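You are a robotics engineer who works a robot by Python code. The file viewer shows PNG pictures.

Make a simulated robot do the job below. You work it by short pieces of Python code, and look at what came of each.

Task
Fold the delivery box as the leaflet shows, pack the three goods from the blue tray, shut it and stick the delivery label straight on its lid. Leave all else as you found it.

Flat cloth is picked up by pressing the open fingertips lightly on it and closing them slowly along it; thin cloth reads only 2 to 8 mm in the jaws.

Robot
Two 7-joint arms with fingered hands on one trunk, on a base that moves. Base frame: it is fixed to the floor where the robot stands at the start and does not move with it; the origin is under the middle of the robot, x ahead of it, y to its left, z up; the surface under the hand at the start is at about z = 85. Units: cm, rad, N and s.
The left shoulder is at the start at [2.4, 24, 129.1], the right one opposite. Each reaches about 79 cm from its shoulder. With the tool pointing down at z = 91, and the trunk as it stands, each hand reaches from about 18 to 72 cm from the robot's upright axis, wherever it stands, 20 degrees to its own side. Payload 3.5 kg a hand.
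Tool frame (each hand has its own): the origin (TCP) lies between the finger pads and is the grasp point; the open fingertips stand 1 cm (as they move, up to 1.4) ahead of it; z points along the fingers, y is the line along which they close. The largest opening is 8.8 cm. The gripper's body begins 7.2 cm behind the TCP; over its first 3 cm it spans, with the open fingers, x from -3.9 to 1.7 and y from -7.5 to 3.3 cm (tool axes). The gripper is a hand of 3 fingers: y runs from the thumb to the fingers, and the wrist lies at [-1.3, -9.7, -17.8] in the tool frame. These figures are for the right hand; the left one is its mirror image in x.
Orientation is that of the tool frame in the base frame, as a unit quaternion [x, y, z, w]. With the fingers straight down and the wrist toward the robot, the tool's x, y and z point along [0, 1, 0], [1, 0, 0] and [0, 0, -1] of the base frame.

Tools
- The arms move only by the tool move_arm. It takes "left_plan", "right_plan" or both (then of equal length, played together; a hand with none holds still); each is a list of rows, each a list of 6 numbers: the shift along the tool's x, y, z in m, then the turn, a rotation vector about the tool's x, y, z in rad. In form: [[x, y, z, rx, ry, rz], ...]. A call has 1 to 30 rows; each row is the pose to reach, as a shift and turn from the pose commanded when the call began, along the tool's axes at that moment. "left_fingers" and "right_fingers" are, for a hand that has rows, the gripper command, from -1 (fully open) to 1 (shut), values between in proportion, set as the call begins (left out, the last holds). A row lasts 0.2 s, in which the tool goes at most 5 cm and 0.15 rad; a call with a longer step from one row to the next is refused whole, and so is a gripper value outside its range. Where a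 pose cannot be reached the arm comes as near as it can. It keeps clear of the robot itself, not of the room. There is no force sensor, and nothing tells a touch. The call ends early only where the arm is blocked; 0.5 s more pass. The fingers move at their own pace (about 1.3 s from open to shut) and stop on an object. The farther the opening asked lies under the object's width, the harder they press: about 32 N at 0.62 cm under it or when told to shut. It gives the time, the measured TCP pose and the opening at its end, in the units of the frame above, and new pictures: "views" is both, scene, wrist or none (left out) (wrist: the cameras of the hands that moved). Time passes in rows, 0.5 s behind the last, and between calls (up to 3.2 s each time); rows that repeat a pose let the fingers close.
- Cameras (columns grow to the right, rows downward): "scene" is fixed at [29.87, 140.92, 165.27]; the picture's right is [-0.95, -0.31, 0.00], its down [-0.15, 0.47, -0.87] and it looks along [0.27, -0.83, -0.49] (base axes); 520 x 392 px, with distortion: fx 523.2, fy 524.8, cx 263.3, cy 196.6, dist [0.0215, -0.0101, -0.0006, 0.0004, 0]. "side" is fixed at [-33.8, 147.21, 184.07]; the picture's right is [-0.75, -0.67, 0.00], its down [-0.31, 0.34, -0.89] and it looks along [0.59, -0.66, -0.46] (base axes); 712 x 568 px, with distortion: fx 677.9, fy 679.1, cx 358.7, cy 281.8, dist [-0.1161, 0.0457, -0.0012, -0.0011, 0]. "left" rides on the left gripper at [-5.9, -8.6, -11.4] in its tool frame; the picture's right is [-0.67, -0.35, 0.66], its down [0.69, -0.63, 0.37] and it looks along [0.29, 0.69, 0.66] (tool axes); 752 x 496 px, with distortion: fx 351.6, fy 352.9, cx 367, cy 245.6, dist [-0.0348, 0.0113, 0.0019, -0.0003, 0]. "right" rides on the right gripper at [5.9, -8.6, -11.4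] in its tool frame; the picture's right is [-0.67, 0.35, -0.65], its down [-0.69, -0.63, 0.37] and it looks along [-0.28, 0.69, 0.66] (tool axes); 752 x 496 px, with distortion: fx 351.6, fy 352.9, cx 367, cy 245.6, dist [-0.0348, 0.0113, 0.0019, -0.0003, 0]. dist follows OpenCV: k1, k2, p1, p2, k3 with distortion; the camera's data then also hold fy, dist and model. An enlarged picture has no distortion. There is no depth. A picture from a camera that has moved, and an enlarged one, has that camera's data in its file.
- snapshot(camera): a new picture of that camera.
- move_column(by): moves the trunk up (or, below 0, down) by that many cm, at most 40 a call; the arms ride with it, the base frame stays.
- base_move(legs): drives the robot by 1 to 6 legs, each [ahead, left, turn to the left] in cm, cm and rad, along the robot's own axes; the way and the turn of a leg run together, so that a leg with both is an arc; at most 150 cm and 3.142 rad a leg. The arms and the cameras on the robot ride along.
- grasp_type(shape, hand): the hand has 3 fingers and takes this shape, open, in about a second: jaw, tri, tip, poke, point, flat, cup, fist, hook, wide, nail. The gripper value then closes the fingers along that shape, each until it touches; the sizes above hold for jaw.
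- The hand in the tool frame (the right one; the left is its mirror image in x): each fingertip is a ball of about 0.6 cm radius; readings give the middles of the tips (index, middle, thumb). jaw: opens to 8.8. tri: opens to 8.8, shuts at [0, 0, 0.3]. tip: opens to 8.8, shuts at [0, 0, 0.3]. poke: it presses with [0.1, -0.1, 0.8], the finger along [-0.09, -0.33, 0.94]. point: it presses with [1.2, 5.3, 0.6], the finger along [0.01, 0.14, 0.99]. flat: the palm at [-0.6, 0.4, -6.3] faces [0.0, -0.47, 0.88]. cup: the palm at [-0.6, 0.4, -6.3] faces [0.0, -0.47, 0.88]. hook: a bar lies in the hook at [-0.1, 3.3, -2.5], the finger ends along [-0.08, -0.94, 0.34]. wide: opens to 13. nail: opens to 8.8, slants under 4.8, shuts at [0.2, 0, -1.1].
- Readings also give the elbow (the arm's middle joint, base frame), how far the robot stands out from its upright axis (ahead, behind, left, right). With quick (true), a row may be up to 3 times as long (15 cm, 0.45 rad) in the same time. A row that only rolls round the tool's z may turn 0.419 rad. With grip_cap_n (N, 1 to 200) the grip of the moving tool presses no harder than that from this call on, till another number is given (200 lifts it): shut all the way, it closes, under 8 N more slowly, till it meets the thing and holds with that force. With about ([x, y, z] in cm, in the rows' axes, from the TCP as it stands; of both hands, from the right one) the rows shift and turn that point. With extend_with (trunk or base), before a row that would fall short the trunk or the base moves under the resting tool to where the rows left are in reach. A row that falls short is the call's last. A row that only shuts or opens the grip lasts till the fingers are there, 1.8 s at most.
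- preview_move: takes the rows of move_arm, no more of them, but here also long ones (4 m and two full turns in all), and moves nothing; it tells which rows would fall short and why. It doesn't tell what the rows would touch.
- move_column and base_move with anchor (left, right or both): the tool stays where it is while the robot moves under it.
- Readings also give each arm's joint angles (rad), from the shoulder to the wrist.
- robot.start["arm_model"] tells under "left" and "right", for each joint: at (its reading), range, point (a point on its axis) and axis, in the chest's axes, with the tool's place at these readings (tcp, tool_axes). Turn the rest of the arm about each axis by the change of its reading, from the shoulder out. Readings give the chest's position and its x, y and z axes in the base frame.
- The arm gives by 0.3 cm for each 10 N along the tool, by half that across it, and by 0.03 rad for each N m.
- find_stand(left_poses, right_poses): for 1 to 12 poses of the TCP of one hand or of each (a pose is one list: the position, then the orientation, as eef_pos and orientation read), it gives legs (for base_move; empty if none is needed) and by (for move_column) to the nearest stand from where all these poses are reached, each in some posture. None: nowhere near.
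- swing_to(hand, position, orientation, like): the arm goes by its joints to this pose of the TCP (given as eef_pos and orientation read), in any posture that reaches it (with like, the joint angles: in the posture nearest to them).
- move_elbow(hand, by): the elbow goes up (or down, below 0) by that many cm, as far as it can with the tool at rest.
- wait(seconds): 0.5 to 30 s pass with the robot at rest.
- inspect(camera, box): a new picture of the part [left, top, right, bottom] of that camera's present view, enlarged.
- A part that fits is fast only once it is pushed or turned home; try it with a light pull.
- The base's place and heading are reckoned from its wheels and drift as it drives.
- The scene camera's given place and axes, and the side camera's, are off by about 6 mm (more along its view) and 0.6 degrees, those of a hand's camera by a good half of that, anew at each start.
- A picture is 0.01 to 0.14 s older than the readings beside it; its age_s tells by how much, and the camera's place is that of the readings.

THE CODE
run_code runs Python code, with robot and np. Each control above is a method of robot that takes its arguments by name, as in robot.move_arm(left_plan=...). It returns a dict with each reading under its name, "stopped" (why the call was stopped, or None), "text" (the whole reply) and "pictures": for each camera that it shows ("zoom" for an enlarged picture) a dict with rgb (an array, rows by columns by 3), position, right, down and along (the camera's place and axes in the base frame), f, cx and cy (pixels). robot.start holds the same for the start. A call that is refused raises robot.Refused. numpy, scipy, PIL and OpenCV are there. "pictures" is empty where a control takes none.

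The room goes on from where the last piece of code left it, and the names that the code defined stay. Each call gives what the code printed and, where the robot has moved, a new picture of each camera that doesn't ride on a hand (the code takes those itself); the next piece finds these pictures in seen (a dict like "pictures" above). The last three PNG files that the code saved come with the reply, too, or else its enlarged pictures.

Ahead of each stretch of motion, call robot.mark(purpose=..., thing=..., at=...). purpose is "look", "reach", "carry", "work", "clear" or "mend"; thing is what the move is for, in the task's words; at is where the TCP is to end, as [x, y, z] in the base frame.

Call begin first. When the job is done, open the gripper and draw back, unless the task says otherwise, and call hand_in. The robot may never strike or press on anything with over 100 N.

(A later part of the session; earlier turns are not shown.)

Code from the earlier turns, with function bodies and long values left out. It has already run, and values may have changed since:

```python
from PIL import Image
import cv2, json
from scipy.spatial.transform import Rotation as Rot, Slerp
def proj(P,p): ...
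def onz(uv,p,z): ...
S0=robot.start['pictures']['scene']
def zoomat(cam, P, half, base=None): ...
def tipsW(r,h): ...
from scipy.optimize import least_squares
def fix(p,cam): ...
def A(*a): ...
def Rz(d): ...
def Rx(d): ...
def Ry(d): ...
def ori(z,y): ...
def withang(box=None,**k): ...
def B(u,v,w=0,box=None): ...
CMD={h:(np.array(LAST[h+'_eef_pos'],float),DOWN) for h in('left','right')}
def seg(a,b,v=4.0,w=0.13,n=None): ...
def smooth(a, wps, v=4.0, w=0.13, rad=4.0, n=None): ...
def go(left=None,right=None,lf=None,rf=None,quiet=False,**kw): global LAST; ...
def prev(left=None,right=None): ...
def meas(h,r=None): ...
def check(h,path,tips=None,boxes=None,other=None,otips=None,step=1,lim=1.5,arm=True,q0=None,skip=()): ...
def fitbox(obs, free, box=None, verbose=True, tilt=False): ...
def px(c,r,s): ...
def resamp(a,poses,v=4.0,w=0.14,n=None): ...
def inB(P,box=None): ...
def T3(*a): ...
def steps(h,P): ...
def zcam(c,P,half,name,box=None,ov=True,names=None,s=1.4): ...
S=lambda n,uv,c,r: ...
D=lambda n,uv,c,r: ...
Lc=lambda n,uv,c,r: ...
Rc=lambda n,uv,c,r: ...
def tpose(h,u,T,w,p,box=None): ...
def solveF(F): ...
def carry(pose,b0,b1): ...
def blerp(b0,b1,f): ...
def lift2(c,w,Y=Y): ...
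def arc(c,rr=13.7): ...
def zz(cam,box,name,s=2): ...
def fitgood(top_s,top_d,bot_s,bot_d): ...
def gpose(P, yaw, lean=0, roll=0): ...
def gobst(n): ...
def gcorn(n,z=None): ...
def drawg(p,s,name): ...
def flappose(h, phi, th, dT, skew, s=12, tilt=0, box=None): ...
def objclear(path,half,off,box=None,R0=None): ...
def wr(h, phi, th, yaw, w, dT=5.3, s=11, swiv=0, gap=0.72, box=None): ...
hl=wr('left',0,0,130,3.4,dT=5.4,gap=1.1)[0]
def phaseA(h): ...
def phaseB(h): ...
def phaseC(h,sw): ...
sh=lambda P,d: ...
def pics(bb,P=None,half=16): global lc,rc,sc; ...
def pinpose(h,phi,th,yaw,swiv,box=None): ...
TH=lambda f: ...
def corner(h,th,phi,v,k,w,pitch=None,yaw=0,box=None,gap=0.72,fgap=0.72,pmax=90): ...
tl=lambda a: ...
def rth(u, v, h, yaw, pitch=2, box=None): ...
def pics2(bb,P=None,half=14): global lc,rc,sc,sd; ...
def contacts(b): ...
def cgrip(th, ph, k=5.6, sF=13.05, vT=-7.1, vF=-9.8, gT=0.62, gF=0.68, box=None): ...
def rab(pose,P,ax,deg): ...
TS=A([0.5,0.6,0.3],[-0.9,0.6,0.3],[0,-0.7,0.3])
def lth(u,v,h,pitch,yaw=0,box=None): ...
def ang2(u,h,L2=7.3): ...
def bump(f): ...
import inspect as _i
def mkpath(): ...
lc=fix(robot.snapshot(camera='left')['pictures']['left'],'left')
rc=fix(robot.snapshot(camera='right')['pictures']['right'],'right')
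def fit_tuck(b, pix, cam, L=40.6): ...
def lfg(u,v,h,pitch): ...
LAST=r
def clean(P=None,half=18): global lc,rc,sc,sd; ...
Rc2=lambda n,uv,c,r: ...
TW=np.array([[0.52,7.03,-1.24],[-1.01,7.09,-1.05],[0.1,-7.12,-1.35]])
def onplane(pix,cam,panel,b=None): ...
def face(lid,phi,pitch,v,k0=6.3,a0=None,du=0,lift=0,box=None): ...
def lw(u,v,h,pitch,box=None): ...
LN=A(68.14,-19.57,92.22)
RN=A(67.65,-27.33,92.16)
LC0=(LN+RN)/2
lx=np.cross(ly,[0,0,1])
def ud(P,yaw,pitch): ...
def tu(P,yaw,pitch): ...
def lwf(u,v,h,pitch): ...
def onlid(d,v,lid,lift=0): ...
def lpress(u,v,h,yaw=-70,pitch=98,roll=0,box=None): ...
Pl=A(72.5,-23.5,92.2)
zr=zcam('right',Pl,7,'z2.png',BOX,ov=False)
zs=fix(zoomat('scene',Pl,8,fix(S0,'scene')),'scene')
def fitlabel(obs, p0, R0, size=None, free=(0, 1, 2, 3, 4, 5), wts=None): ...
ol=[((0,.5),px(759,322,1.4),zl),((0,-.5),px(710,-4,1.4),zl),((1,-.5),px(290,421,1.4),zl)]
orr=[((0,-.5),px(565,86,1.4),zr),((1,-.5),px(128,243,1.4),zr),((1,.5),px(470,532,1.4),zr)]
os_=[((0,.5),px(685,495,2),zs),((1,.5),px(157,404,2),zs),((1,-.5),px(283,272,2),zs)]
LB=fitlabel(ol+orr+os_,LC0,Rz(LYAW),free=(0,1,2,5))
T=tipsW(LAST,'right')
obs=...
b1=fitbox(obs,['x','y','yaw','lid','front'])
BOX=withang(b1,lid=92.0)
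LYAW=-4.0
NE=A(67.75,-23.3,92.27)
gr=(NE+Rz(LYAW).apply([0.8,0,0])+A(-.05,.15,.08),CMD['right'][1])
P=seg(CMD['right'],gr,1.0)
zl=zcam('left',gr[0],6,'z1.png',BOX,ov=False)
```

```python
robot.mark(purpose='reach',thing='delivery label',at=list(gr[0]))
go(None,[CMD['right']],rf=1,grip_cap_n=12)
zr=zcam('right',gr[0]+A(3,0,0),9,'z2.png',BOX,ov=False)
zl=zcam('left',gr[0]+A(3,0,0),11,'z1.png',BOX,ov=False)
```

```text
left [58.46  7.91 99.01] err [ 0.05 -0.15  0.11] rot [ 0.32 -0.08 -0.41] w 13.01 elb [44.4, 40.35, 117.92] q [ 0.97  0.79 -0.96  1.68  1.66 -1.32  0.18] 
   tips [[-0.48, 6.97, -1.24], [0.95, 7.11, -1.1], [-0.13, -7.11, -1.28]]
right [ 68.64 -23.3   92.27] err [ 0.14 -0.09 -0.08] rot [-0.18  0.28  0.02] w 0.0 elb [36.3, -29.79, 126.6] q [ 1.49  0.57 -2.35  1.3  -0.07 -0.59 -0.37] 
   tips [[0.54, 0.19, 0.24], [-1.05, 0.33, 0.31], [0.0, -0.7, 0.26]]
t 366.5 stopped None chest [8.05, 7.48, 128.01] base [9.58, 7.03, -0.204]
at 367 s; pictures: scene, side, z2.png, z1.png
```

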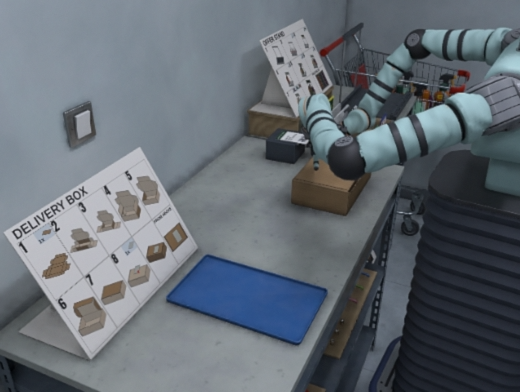

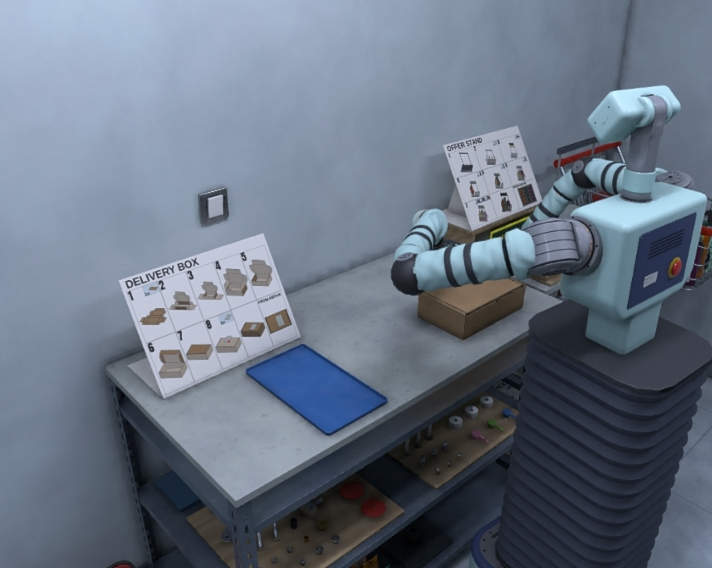

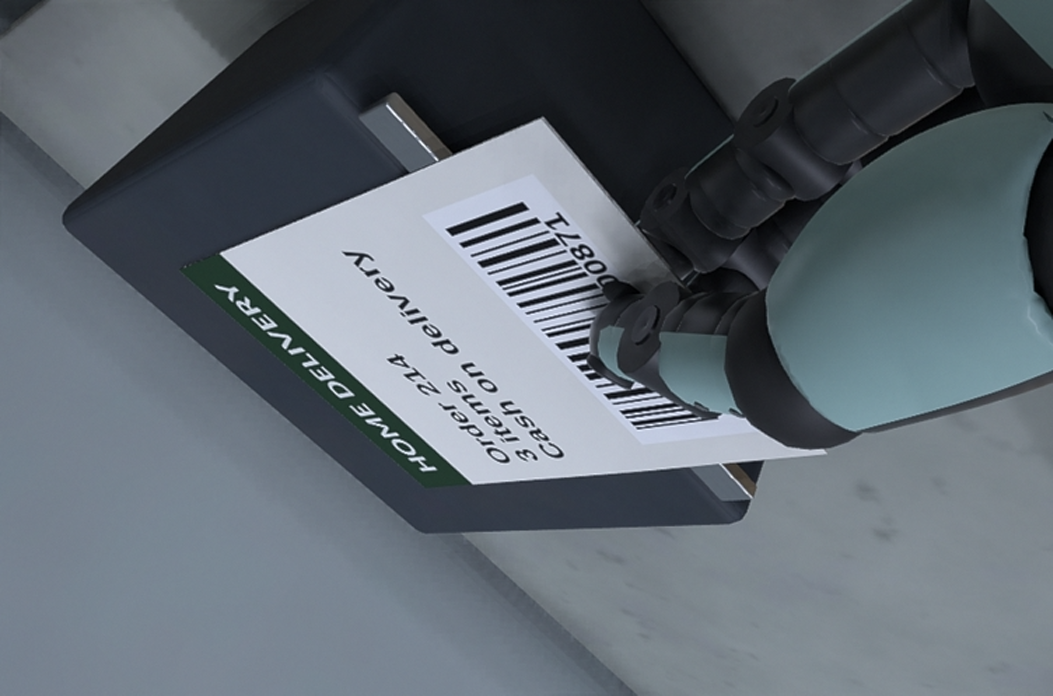

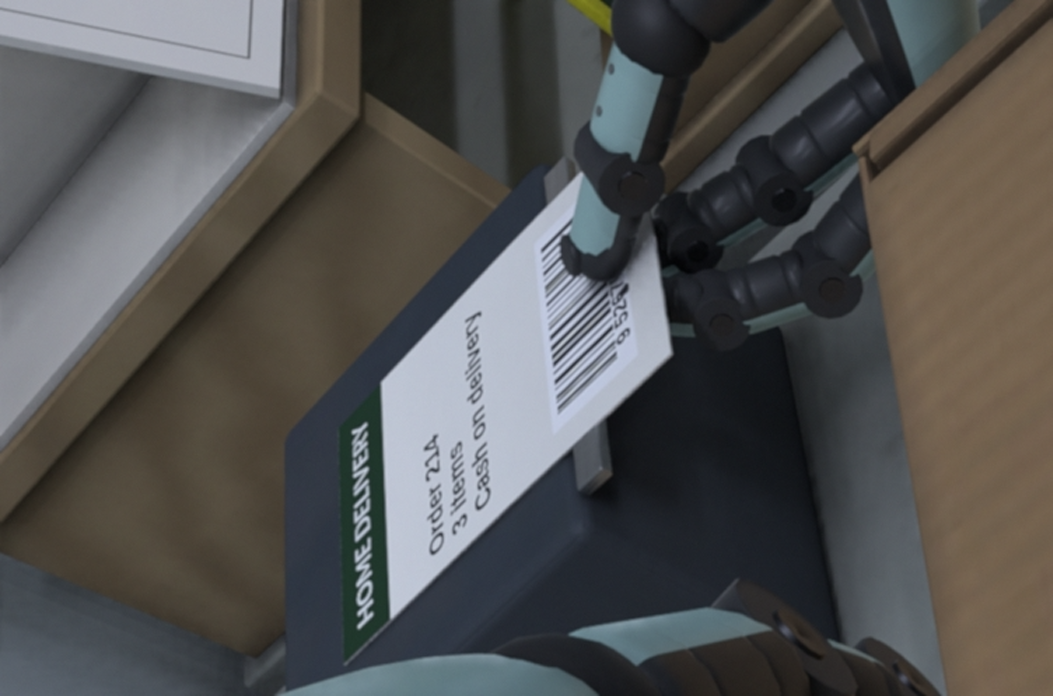

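```python
c=CMD['right']
P=[(c[0]+Rz(LYAW).apply([-a,0,b]),c[1]) for a,b in((.3,.25),(.8,.7),(1.4,1.4),(2.1,2.4),(2.8,3.6),(3.5,5.0),(4.2,6.3))]
r=prev(None,P)
robot.mark(purpose='carry',thing='delivery label',at=list(P[-1][0]))
go(None,P)
Pl=P[-1][0]+A(4,0,0)
zr=zcam('right',Pl,10,'z2.png',BOX,ov=False)
zl=zcam('left',Pl,13,'z1.png',BOX,ov=False)
zs=fix(zoomat('scene',Pl+A(2,0,-3),12,fix(S0,'scene')),'scene'); Image.fromarray(cv2.resize(zs['rgb'],None,fx=2,fy=2,interpolation=cv2.INTER_CUBIC)).save('z3.png')
```

```text
every row is in reach
right fingertips at the last pose, as now bent (base frame): [[64.7, -23.6, 98.4], [64.6, -22.1, 98.3], [64.5, -23.1, 99.3]]
left [58.45  7.89 99.01] err [ 0.04 -0.17  0.11] rot [ 0.31  0.03 -0.4 ] w 13.01 elb [44.0, 40.59, 117.96] q [ 0.96  0.79 -0.96  1.67  1.66 -1.32  0.18] 
   tips [[-0.48, 6.97, -1.24], [0.95, 7.11, -1.1], [-0.13, -7.11, -1.28]]
right [ 64.2  -22.93  98.72] err [-0.11 -0.02  0.07] rot [-0.19  0.39 -0.32] w 0.0 elb [33.44, -34.32, 132.04] q [ 1.59  0.8  -2.24  1.68  0.12 -0.73 -0.63] 
   tips [[0.24, 0.11, 0.28], [-0.88, 0.21, 0.25], [-0.09, -0.69, 0.18]]
t 368.4 stopped None chest [8.05, 7.28, 128.31] base [9.58, 7.03, -0.204]
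at 368 s; pictures: scene, side, z2.png, z1.png, z3.png
```

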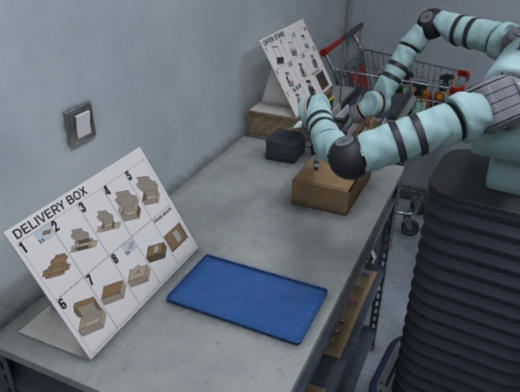

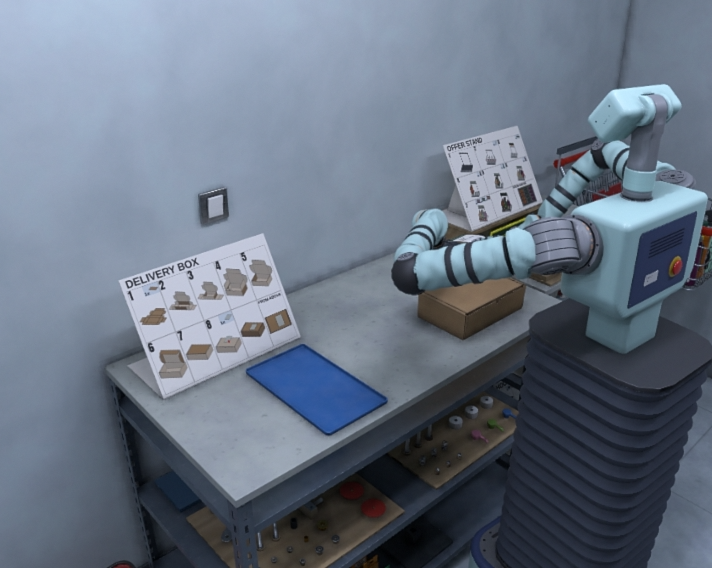

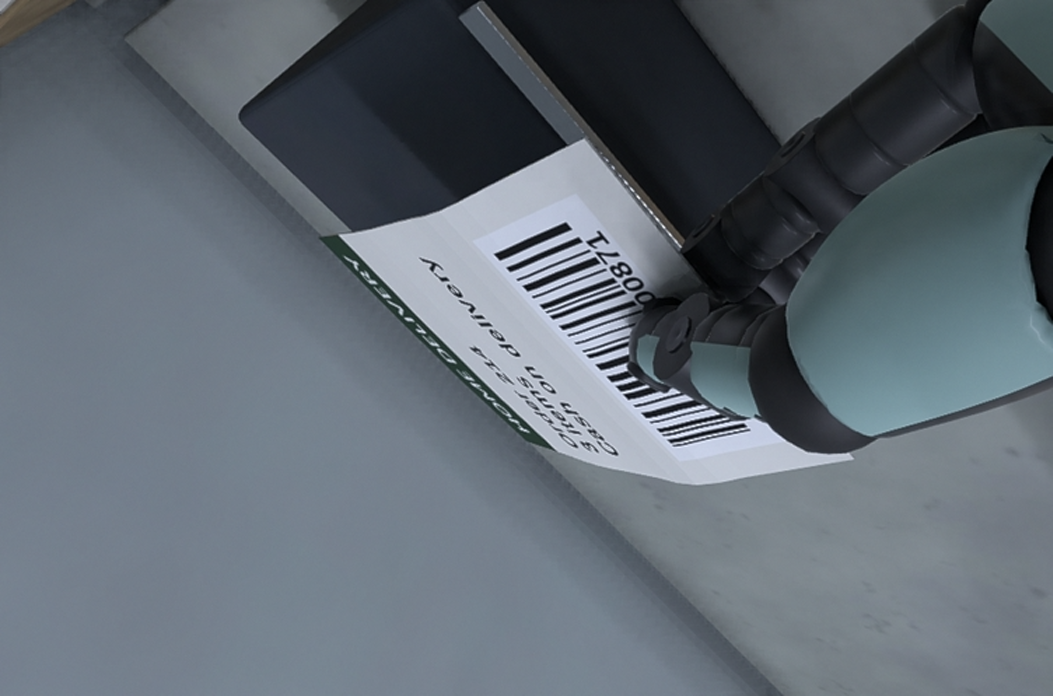

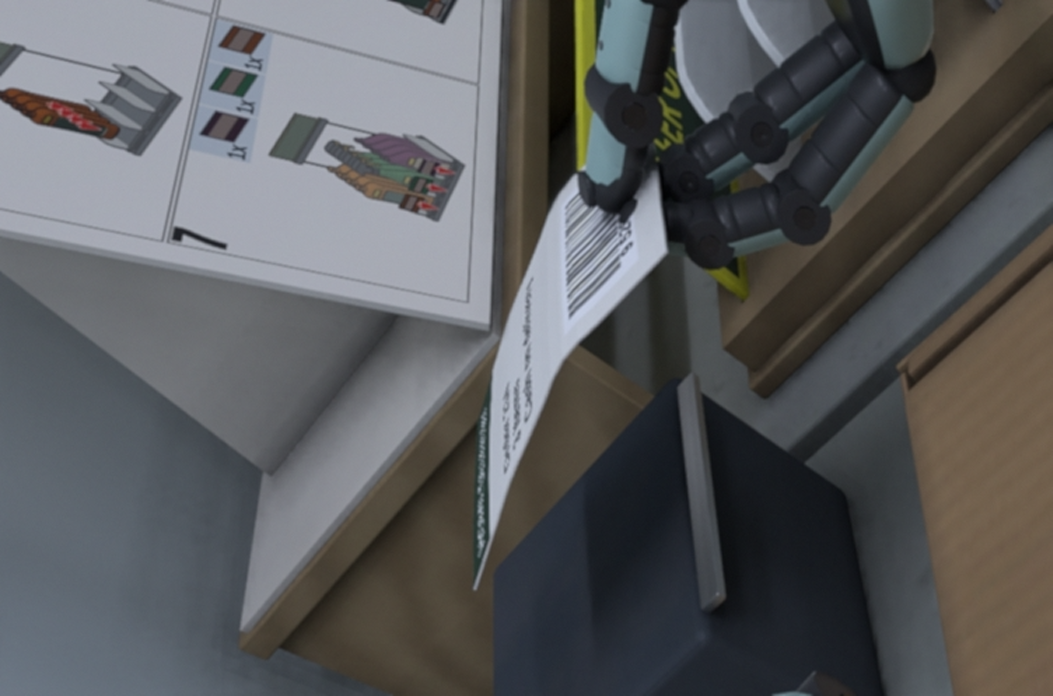

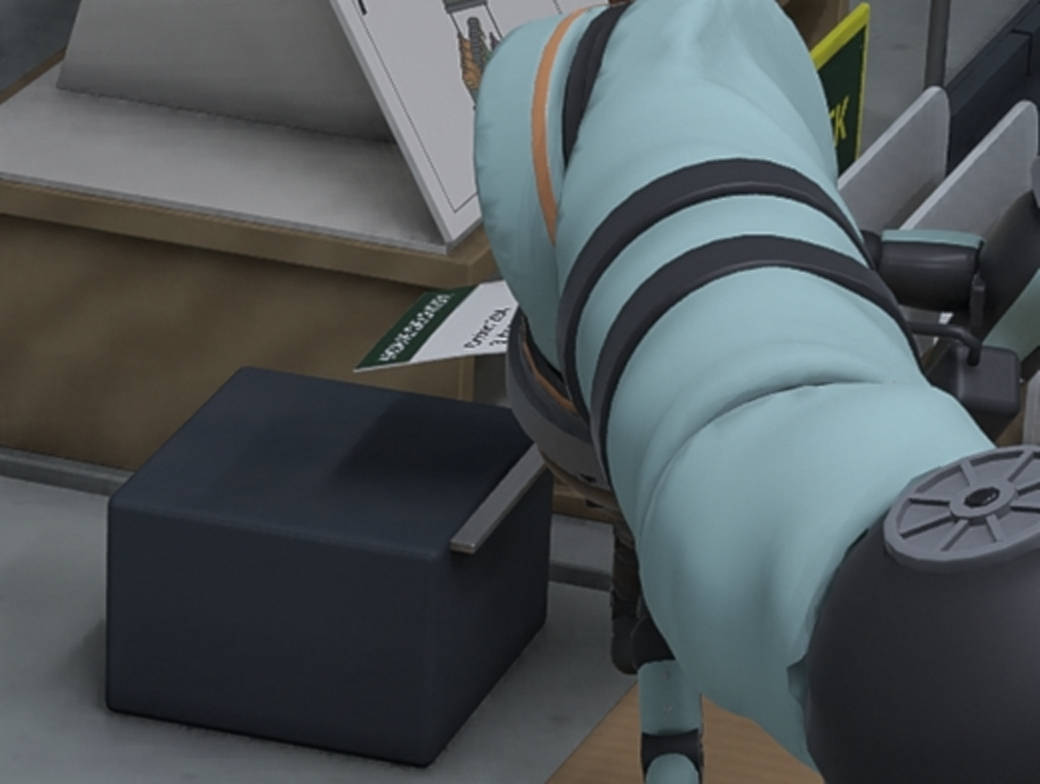

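```python
LL,LW=11.4,7.52
def labpt(a,b,p,R,h1,h2):
    s=a*LL; L=LL/3; d=np.zeros(3); ang=0
    for i,h in enumerate((0,h1,h2)):
        ang+=h; l=np.clip(s-i*L,0,L); d+=l*A(np.cos(np.radians(ang)),0,-np.sin(np.radians(ang)))
    return p+R.apply(d+A(0,b*LW,0))
def fitlab(obs,p0,R0,h=(15,5)):
    mk=lambda x:(p0+x[:3],R0*Rot.from_rotvec(np.radians(x[3:6])),h[0]+x[6],h[1]+x[7])
    def res(x):
        m=mk(x); r=[]
        for (a,b),q,c in obs:
            P=labpt(a,b,*m); r+=list((proj(P,c)[0]-q)*((P-c['position'])@c['along'])/c['f'])
        return np.r_[r,1e-3*x]
    s=least_squares(res,np.zeros(8)); m=mk(s.x)
    print('p',m[0].round(2),'ypr',m[1].as_euler('ZYX',degrees=True).round(1),'hinges',round(m[2],1),round(m[3],1),'far',labpt(1,0,*m).round(2),'res',s.fun[:2*len(obs)].round(2)); return m
orr=[((0,-.5),px(586,138,1.4),zr),((1/3,-.5),px(440,211,1.4),zr),((1,-.5),px(319,238,1.4),zr),((1,.5),px(531,443,1.4),zr),((1/3,.5),px(692,485,1.4),zr),((0,.5),px(853,459,1.4),zr)]
ol=[((0,.5),px(668,253,1.4),zl),((1/3,.5),px(566,358,1.4),zl),((1,.5),px(475,590,1.4),zl)]
os_=[((1,.5),px(355,370,2),zs),((1,-.5),px(428,291,2),zs)]
p0=CMD['right'][0]-A(.8,0,0)
m=fitlab(orr+ol+os_,p0,Rz(-4)); mr=fitlab(orr,p0,Rz(-4))
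print(meas('right')[0],(meas('right')[1]*ori([1,0,0],[0,0,-1]).inv()).as_euler('ZYX',degrees=True))
```

```text
p [ 63.26 -22.52  98.71] ypr [-1.2 -3.2  1.5] hinges 8.5 17.7 far [ 74.34 -22.69  97.08] res [-0.06 -0.03 -0.06  0.   -0.07  0.02 -0.08 -0.03  0.16 -0.05  0.12 -0.05 -0.04 -0.04 -0.14  0.1  -0.23  0.07  0.14  0.16  0.08  0.13]
p [ 63.46 -22.4   98.6 ] ypr [-2.1 -3.7  2.1] hinges -4.1 43.5 far [ 74.1  -22.7   97.15] res [-0.    0.01 -0.03  0.02  0.03 -0.03 -0.03  0.03  0.04 -0.02  0.   -0.01]
[ 64.2  -22.93  98.72] [ 4.07  0.41 -0.16]
at 368 s; pictures: none, as the robot has not moved
```

```python
pm,Rm=meas('right')
pL=A(63.33,-22.5,98.68); RL=Rz(-1.3)*Rx(1.2)   # label frame at the near edge, pitch of the first strip left out
INH=(Rm.inv().apply(pL-pm),Rm.inv()*RL); print(INH[0])
def hold(u,v,h,pitch,dyaw=0,box=None):
    b=box or BOX; Rl=b['R']*Rz(dyaw)*Ry(pitch); R=Rl*INH[1].inv(); return B(u,v,h,b)-R.apply(INH[0]),R
VL=-0.7
hv=hold(-4.05,VL,8.05+5.7,15)
CP=smooth(CMD['right'],[((CMD['right'][0]+hv[0])/2+A(-1.5,0,1.3),seg(CMD['right'],hv,n=2)[0][1]),hv],2.2,0.06,rad=4)
print(len(CP),steps('right',CP))
fin=[hold(-4.05,VL,8.05+4.46,15),hold(-4.25,VL,8.05+3.9,22),hold(-4.4,VL,8.05+3.3,28)]
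check('right',CP+fin,TS,BOX,[CMD['left']],TW,lim=2,step=1,skip=('label',))
r=prev(None,CP+fin)
```

```text
[-0.49  0.04 -0.84]
11 (np.float64(2.175687809161626), np.float64(0.03020872768577882))
0 [ 63.1 -21.5  98.9] 
1 [ 61.6 -19.9  99.1] 
2 [ 60.4 -18.4  99.3] 
3 [ 59.  -16.8  99.5] 
4 [ 57.8 -15.3  99.7] 
5 [ 56.5 -13.6  99.7] 
6 [ 55.5 -12.   99.6] 
7 [ 54.4 -10.2  99.4] 
8 [53.6 -8.5 99.1] 
9 [52.5 -6.6 98.9] 
10 [51.7 -5.  98.6] 
11 [51.7 -5.  97.4] lid:1.2(index1) tuck:1.4(middle1)
12 [51.4 -5.  96.7] front:1.8(middle1) lid:1.0(index1) tuck:1.0(middle1)
13 [51.2 -4.9 96. ] front:1.4(middle1) lid:0.6(index2) tuck:0.7(index1)
q [ 1.78  0.43 -2.12  1.94  1.13 -0.97 -0.79]
every row is in reach
right fingertips at the last pose, as now bent (base frame): [[51.5, -5.3, 95.7], [51.5, -4.2, 95.6], [51.8, -5.0, 96.4]]
at 368 s; pictures: scene, side
```

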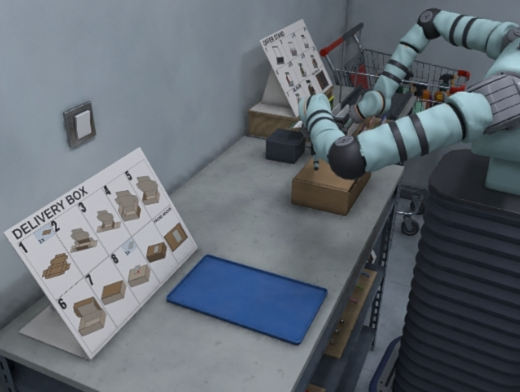

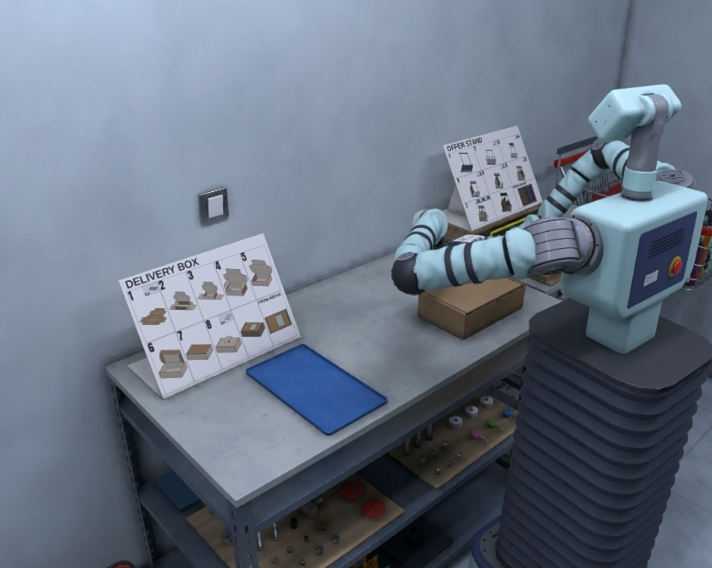

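```python
hv=hold(-4.05,VL,8.05+6.1,15)
CP=smooth(CMD['right'],[((CMD['right'][0]+hv[0])/2+A(-1.5,0,1.3),seg(CMD['right'],hv,n=2)[0][1]),hv],2.2,0.06,rad=4)
robot.mark(purpose='carry',thing='delivery label',at=list(hv[0]))
go(None,CP)
clean(B(0,-1,10),14)
```

```text
left [58.49  7.95 98.93] err [ 0.08 -0.11  0.03] rot [ 0.31  0.03 -0.4 ] w 13.01 elb [44.14, 40.41, 118.11] q [ 0.97  0.79 -0.96  1.67  1.66 -1.32  0.19] 
   tips [[-0.48, 6.97, -1.24], [0.95, 7.11, -1.1], [-0.13, -7.11, -1.28]]
right [51.9  -5.15 98.84] err [ 0.25 -0.16 -0.18] rot [-0.03  0.42 -0.13] w 0.0 elb [38.08, -23.67, 133.67] q [ 1.75  0.46 -2.07  2.05  0.98 -1.28 -0.55] 
   tips [[0.32, 0.16, 0.34], [-0.88, 0.21, 0.25], [-0.03, -0.69, 0.29]]
t 371.2 stopped None chest [8.0, 7.45, 127.93] base [9.58, 7.03, -0.204]
at 371 s; pictures: scene, side, z1.png, z2.png, z3.png
```

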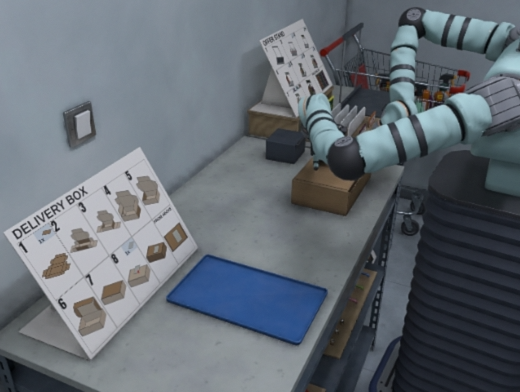

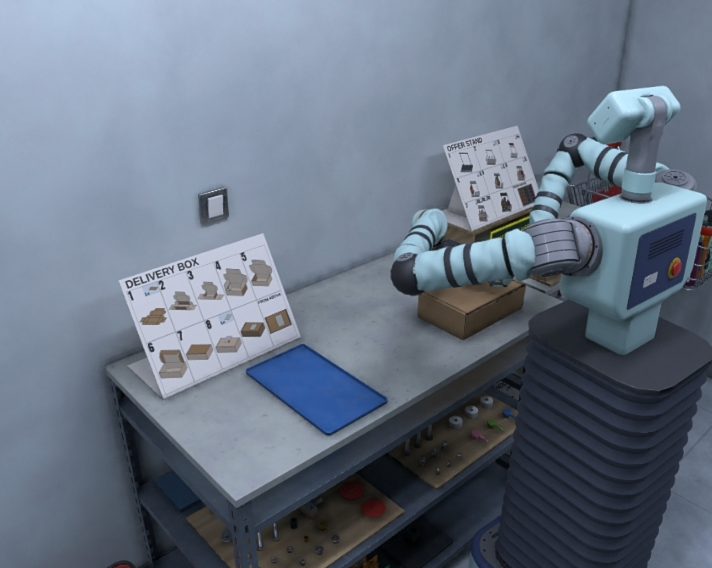

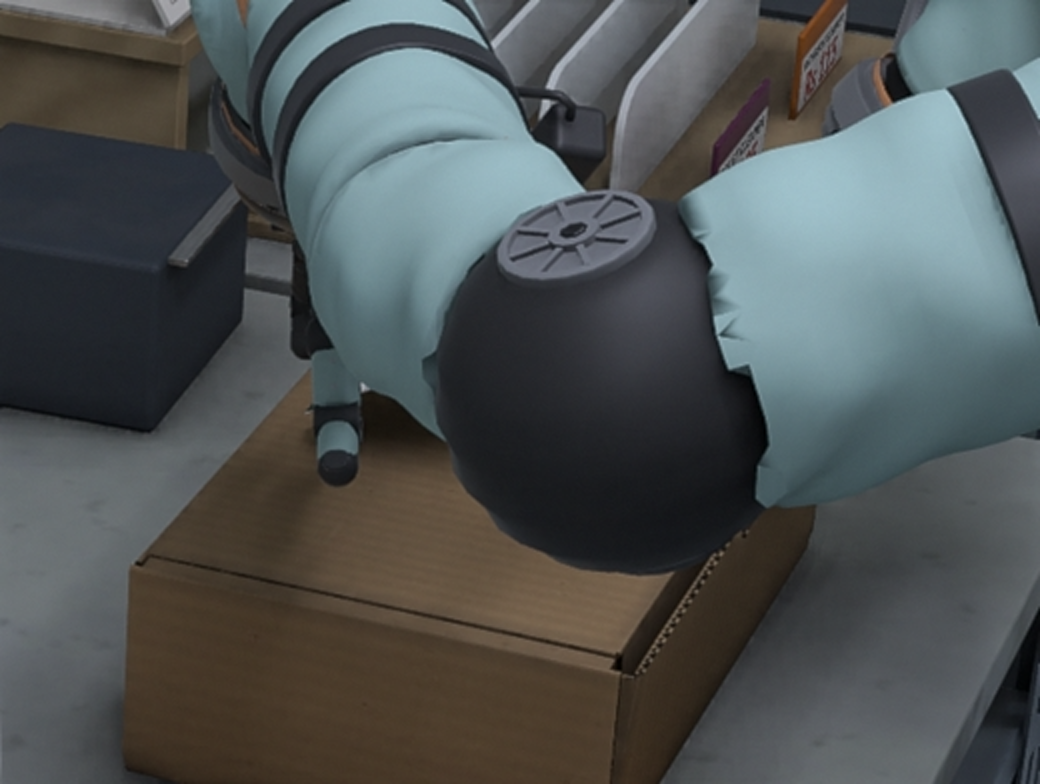

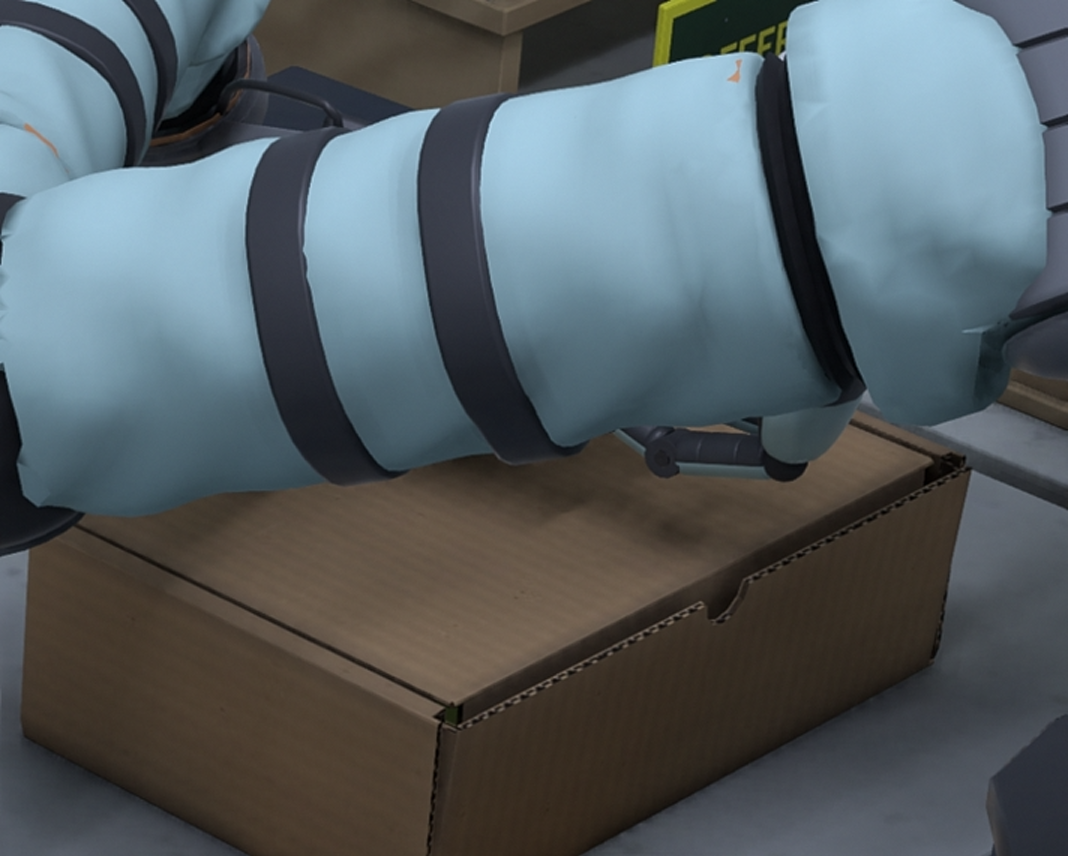

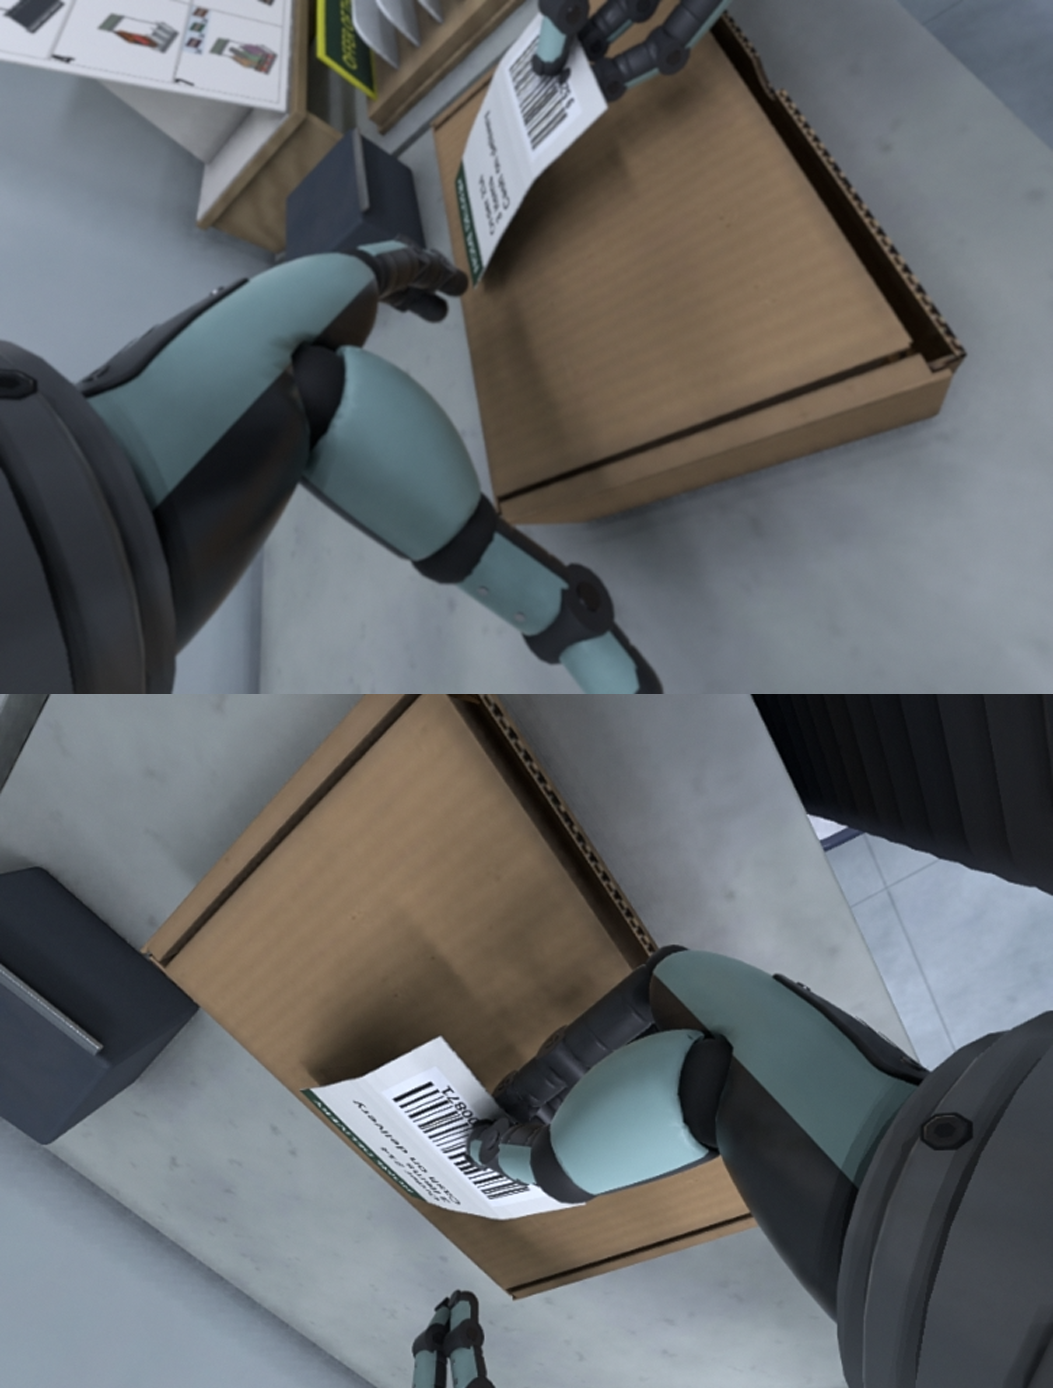

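```python
ol=[((0,.5),px(607,106,1.4),lc),((1/3,.5),px(535,182,1.4),lc),((1,.5),px(474,287,1.4),lc),((1,-.5),px(455,178,1.4),lc)]
orr=[((0,-.5),px(440,342,1.4),rc),((1,-.5),px(301,395,1.4),rc),((1,.5),px(407,502,1.4),rc),((1/3,.5),px(498,525,1.4),rc),((0,.5),px(585,511,1.4),rc)]
m=fitlab(ol+orr,B(-4,-.7,14),Rz(-6.8)*Ry(12))
ob=[Lc('lid',(16.5,12.45),497,500),Lc('lid',(33.2,12.45),911,347),Lc('lid',(16.5,-12.45),436,130),Rc2('lid',(16.5,-12.45),164,968),Rc2('lid',(16.5,12.45),512,1293),Rc2('outR',(8.65,-21.45),143,953),Lc('outL',(8.65,21.45),501,521),Lc('outL',(-8.65,21.45),950,378),
D('floor',(8.55,13.5),22,733),D('floor',(-8.55,-13.5),933,661),D('outL',(-8.65,21.45),440,722),S('outL',(8.65,21.45),130,568),S('outL',(-8.65,21.45),621,673)]
b1=fitbox(ob,['x','y','yaw'])
for a,b in((0,.5),(0,-.5),(1,.5),(1,-.5)): print(inB(labpt(a,b,*m),b1).round(2))
print('lid corners by ray',[inB(onz(px(c,r,1.4),cam,93.1),b1).round(2) for c,r,cam in((497,500,lc),(911,347,lc),(436,130,lc),(164,274,rc),(512,599,rc))])
```

```text
p [51.13 -4.71 99.08] ypr [-8.1 12.9  0. ] hinges -1.2 35.0 far [61.06 -6.12 94.71] res [ 0.11  0.07  0.03 -0.03  0.    0.04  0.12  0.01 -0.07 -0.04 -0.21 -0.08  0.08  0.09  0.02  0.03 -0.04  0.09]
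p [54.87 -4.15 85.05] ypr [-6.83  0.    0.  ] {'front': np.float64(87.1), 'back': 87.5, 'beL': 92, 'lid': 92.0, 'beR': np.float64(93.8), 'tuck': 88, 'feL': np.float64(90.6), 'feR': np.float64(94.8), 'outL': 90, 'topL': 90.0, 'inL': 90.0, 'outR': 90, 'topR': 90.0, 'inR': 90.0, 'flL': np.float64(91.4), 'flR': 89} 
res [-0.26  0.22  0.04  0.31 -0.19  0.39 -0.29  0.06 -0.7  -0.08 -0.12 -0.23 -0.08  0.28  0.46  0.06  0.26  0.1   0.14  0.15  0.11  0.11  0.27 -0.04  0.18  0.05]
[-3.56  2.75 14.03]
[-3.73 -4.76 14.03]
[6.47 2.53 9.66]
[ 6.3  -4.99  9.65]
lid corners by ray [array([ 8.45, 12.36,  8.05]), array([-7.92, 12.13,  8.05]), array([  8.5 , -12.57,   8.05]), array([  8.43, -12.26,   8.05]), array([ 8.19, 12.71,  8.05])]
at 371 s; pictures: none, as the robot has not moved
```

```python
BOX=b1; VL=-0.75
RW=[hold(-4.4,VL,13.4,15,1.3),hold(-4.45,VL,12.9,15,1.4),hold(-4.45,VL,12.55,15,1.4),hold(-4.62,VL,12.2,19,1.4),hold(-4.8,VL,11.9,22.5,1.4),hold(-4.95,VL,11.6,25.5,1.4),hold(-5.07,VL,11.4,28,1.4)]
LW_=resamp(CMD['left'],[lpress(4.5,2,13.6),lpress(4.3,-.5,12.3),lpress(4.2,-1,11)],n=7)+[lpress(4.2,-1,h) for h in(10,9.3,8.8,8.45)]
print(steps('left',LW_),steps('right',RW))
check('left',LW_,TW,BOX,RW,TS,lim=1.5,skip=('label',)); check('right',RW,TS,BOX,lim=1.2,skip=('label',))
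r=prev(LW_,RW)
if 'every row' in r['text']:
    robot.mark(purpose='carry',thing='delivery label: lay it on the lid',at=list(RW[-1][0]))
    go(LW_,RW)
    clean(B(0,-1,10),14)
    print(inB(tipsW(LAST,'left')).round(2),inB(tipsW(LAST,'right')).round(2))
```

```text
(np.float64(1.164276042940976), np.float64(0.002400313520859259)) (np.float64(0.8730669882012029), np.float64(0.06981317007977297))
0 [58.2  6.9 98.8] 
1 [58.   5.8 98.7] 
2 [57.8  4.6 98.5] 
3 [57.6  3.6 98.2] 
4 [57.4  2.6 97.6] 
5 [57.2  1.7 97. ] 
6 [57.1  1.3 95.9] 
7 [57.1  1.3 94.9] lid:1.2(middle3)
8 [57.1  1.3 94.2] lid:0.5(middle3)
9 [57.1  1.3 93.7] lid:0.0(middle3)
10 [57.1  1.3 93.3] lid:-0.3(middle3)
q [ 0.96  0.56 -1.04  1.5   1.48 -1.23  0.2 ]
0 [51.2 -4.9 98.3] 
1 [51.2 -4.9 97.8] 
2 [51.2 -4.9 97.4] 
3 [51.  -4.8 97. ] lid:1.1(index1) tuck:1.1(middle1)
4 [50.8 -4.8 96.7] lid:0.9(index1) tuck:0.9(index1)
5 [50.6 -4.8 96.3] lid:0.8(index1) tuck:0.8(index1)
6 [50.5 -4.8 96.1] front:1.1(middle1) lid:0.7(index2) tuck:0.7(index2)
q [ 1.75  0.47 -2.08  1.98  1.12 -1.03 -0.82]
every row is in reach
left fingertips at the last pose, as now bent (base frame): [[58.1, -5.8, 93.5], [59.5, -5.6, 93.4], [55.4, 7.9, 95.6]]
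right fingertips at the last pose, as now bent (base frame): [[50.8, -5.2, 95.7], [50.7, -4.0, 95.6], [51.1, -4.9, 96.5]]
left [56.94  1.22 93.64] err [-0.11 -0.05  0.29] rot [-0.02 -0.1  -0.28] w 13.02 elb [44.59, 34.47, 114.44] q [ 0.96  0.57 -1.04  1.51  1.49 -1.23  0.2 ] 
   tips [[-0.48, 6.97, -1.24], [0.92, 7.25, -1.15], [-0.13, -7.11, -1.28]]
right [50.51 -4.95 96.08] err [ 0.01 -0.18  0.  ] rot [-0.48  0.39 -0.1 ] w 0.0 elb [37.92, -23.89, 133.84] q [ 1.76  0.46 -2.08  1.98  1.14 -1.03 -0.82] 
   tips [[0.21, 0.1, 0.22], [-0.93, 0.18, 0.34], [-0.11, -0.66, 0.23]]
t 373.7 stopped None chest [7.82, 7.39, 127.92] base [9.58, 7.03, -0.204]
[[ 3.36 -1.25  8.85]
 [ 4.76 -1.03  8.73]
 [-1.02 11.99 10.84]] [[-4.06 -1.51 10.83]
 [-4.13 -0.36 10.72]
 [-3.73 -1.15 11.5 ]]
at 374 s; pictures: scene, side, z1.png, z2.png, z3.png
```

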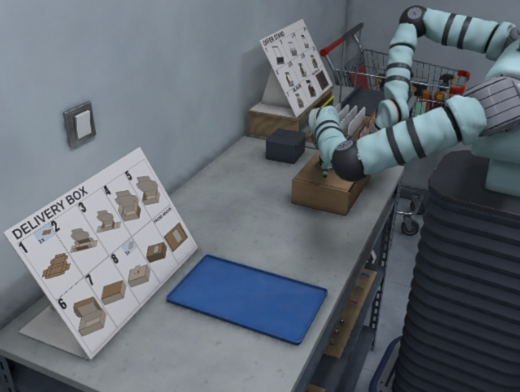

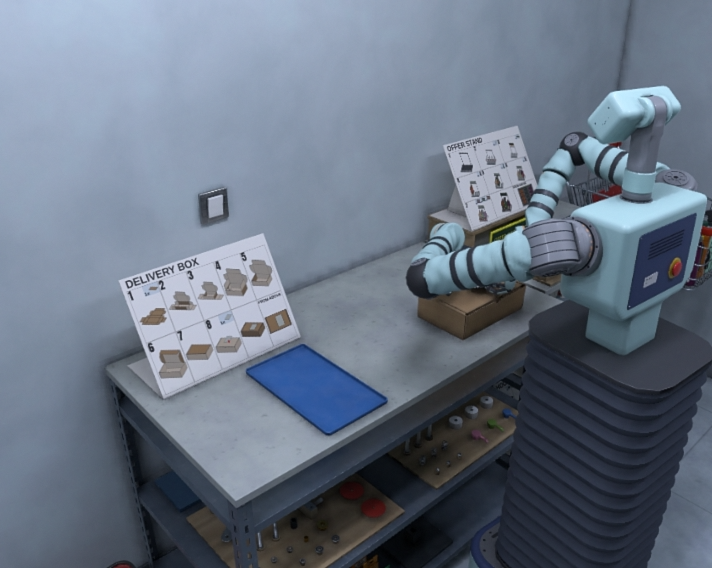

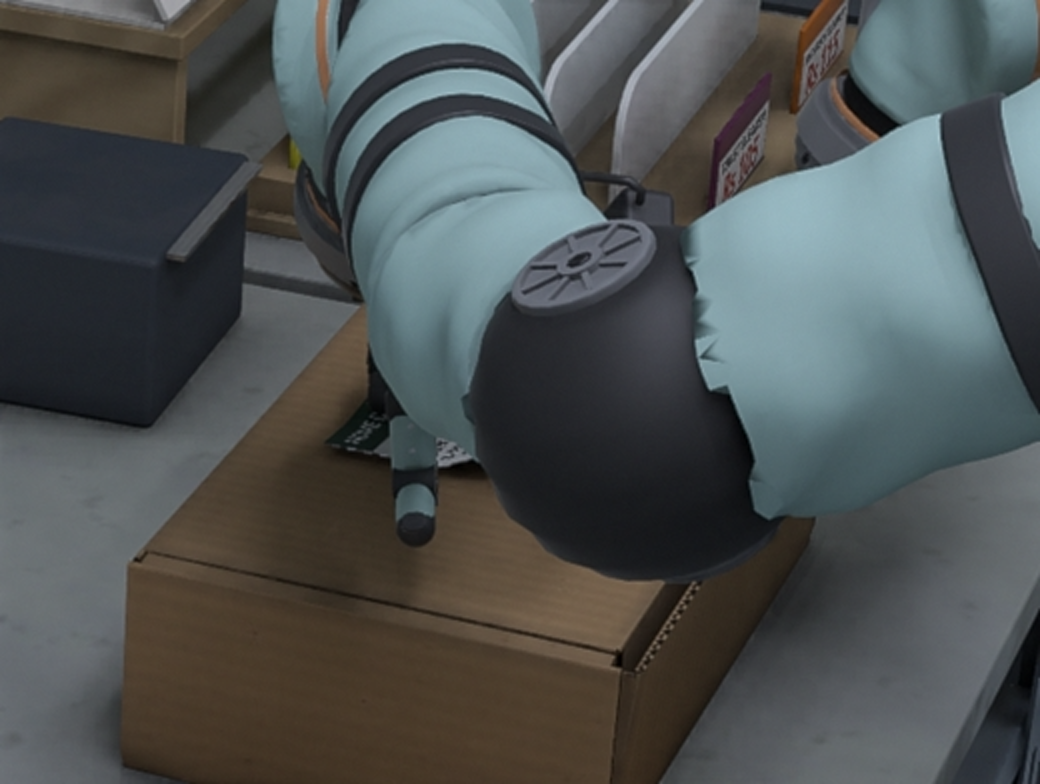

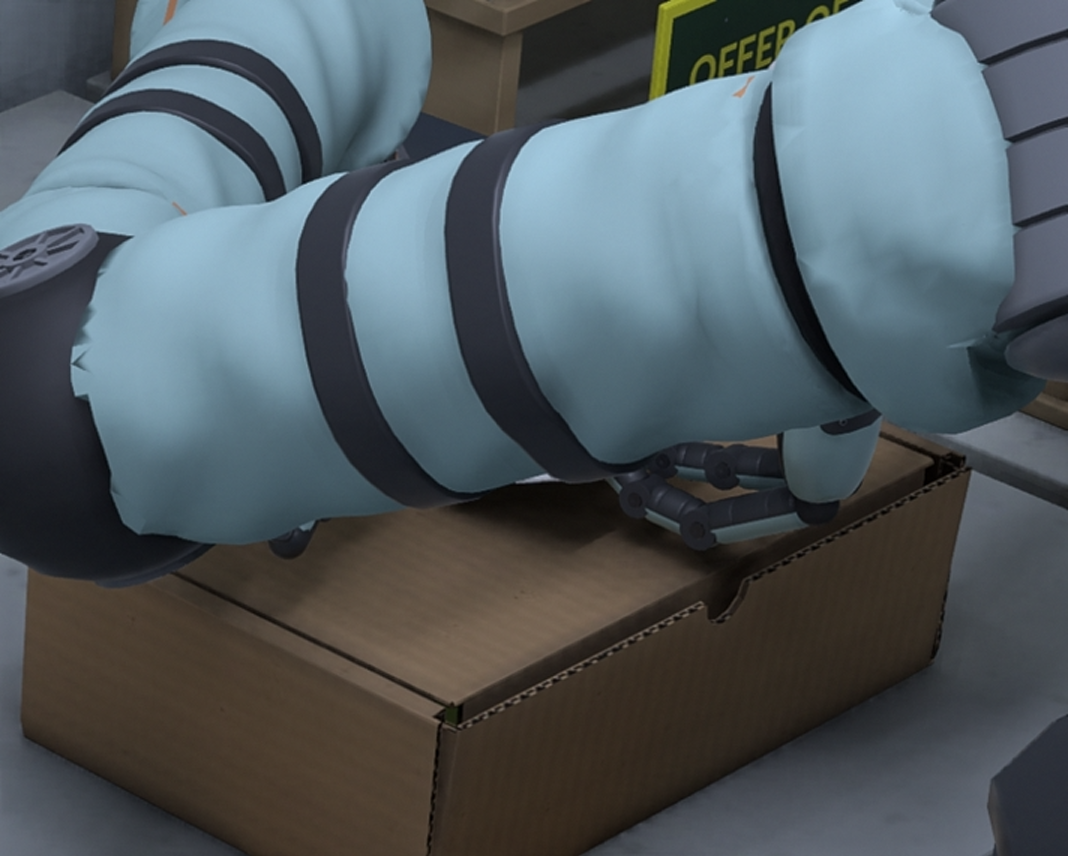

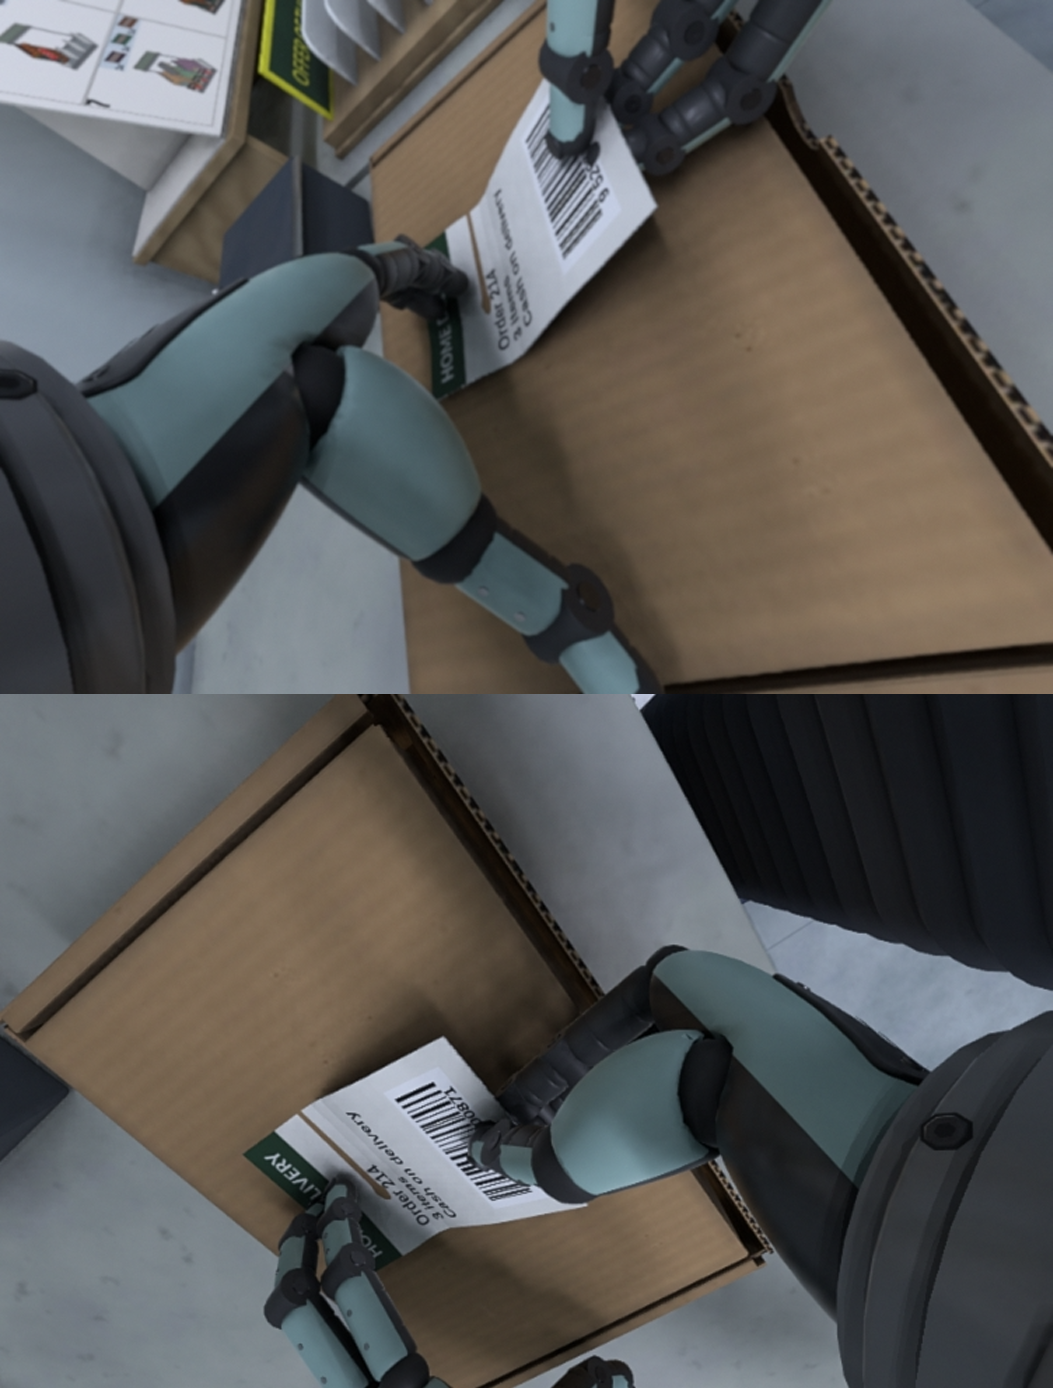

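```python
def ray(c,r,cam,s=1.4,z=93.1): return inB(onz(px(c,r,s),cam,z))[:2]
a=[ray(20,342,rc),ray(376,31,rc),ray(752,562,rc)]; hb=[ray(276,437,rc),ray(402,561,rc)]; fr=ray(243,459,rc)
ang=lambda p,q:np.degrees(np.arctan2(*(np.array(q)-p)[::-1]))
print(np.round(a,2),np.round(hb,2),fr.round(2)); print('lid side',ang(a[1],a[0]),'lid front',ang(a[1],a[2])-90,'label',ang(hb[0],hb[1])-90)
hl=[ray(444,231,lc),ray(466,385,lc)]; bk=[ray(371,168,lc),ray(409,690,lc)]; print(np.round(hl,2),ang(*hl)-90,ang(*bk)-90)
```

```text
Traceback (most recent call last):
  File "code247", line 2, in <module>
    a=[ray(20,342,rc),ray(376,31,rc),ray(752,562,rc)]; hb=[ray(276,437,rc),ray(402,561,rc)]; fr=ray(243,459,rc)
       ~~~^^^^^^^^^^^
  File "code247", line 1, in ray
    def ray(c,r,cam,s=1.4,z=93.1): return inB(onz(px(c,r,s),cam,z))[:2]
                                              ~~~^^^^^^^^^^^^^^^^^
  File "code4", line 23, in onz
    o,d=ray(uv,p); return o+d*(z-o[2])/d[2]
        ~~~^^^^^^
TypeError: ray() missing 1 required positional argument: 'cam'
at 374 s; pictures: none, as the robot has not moved
```

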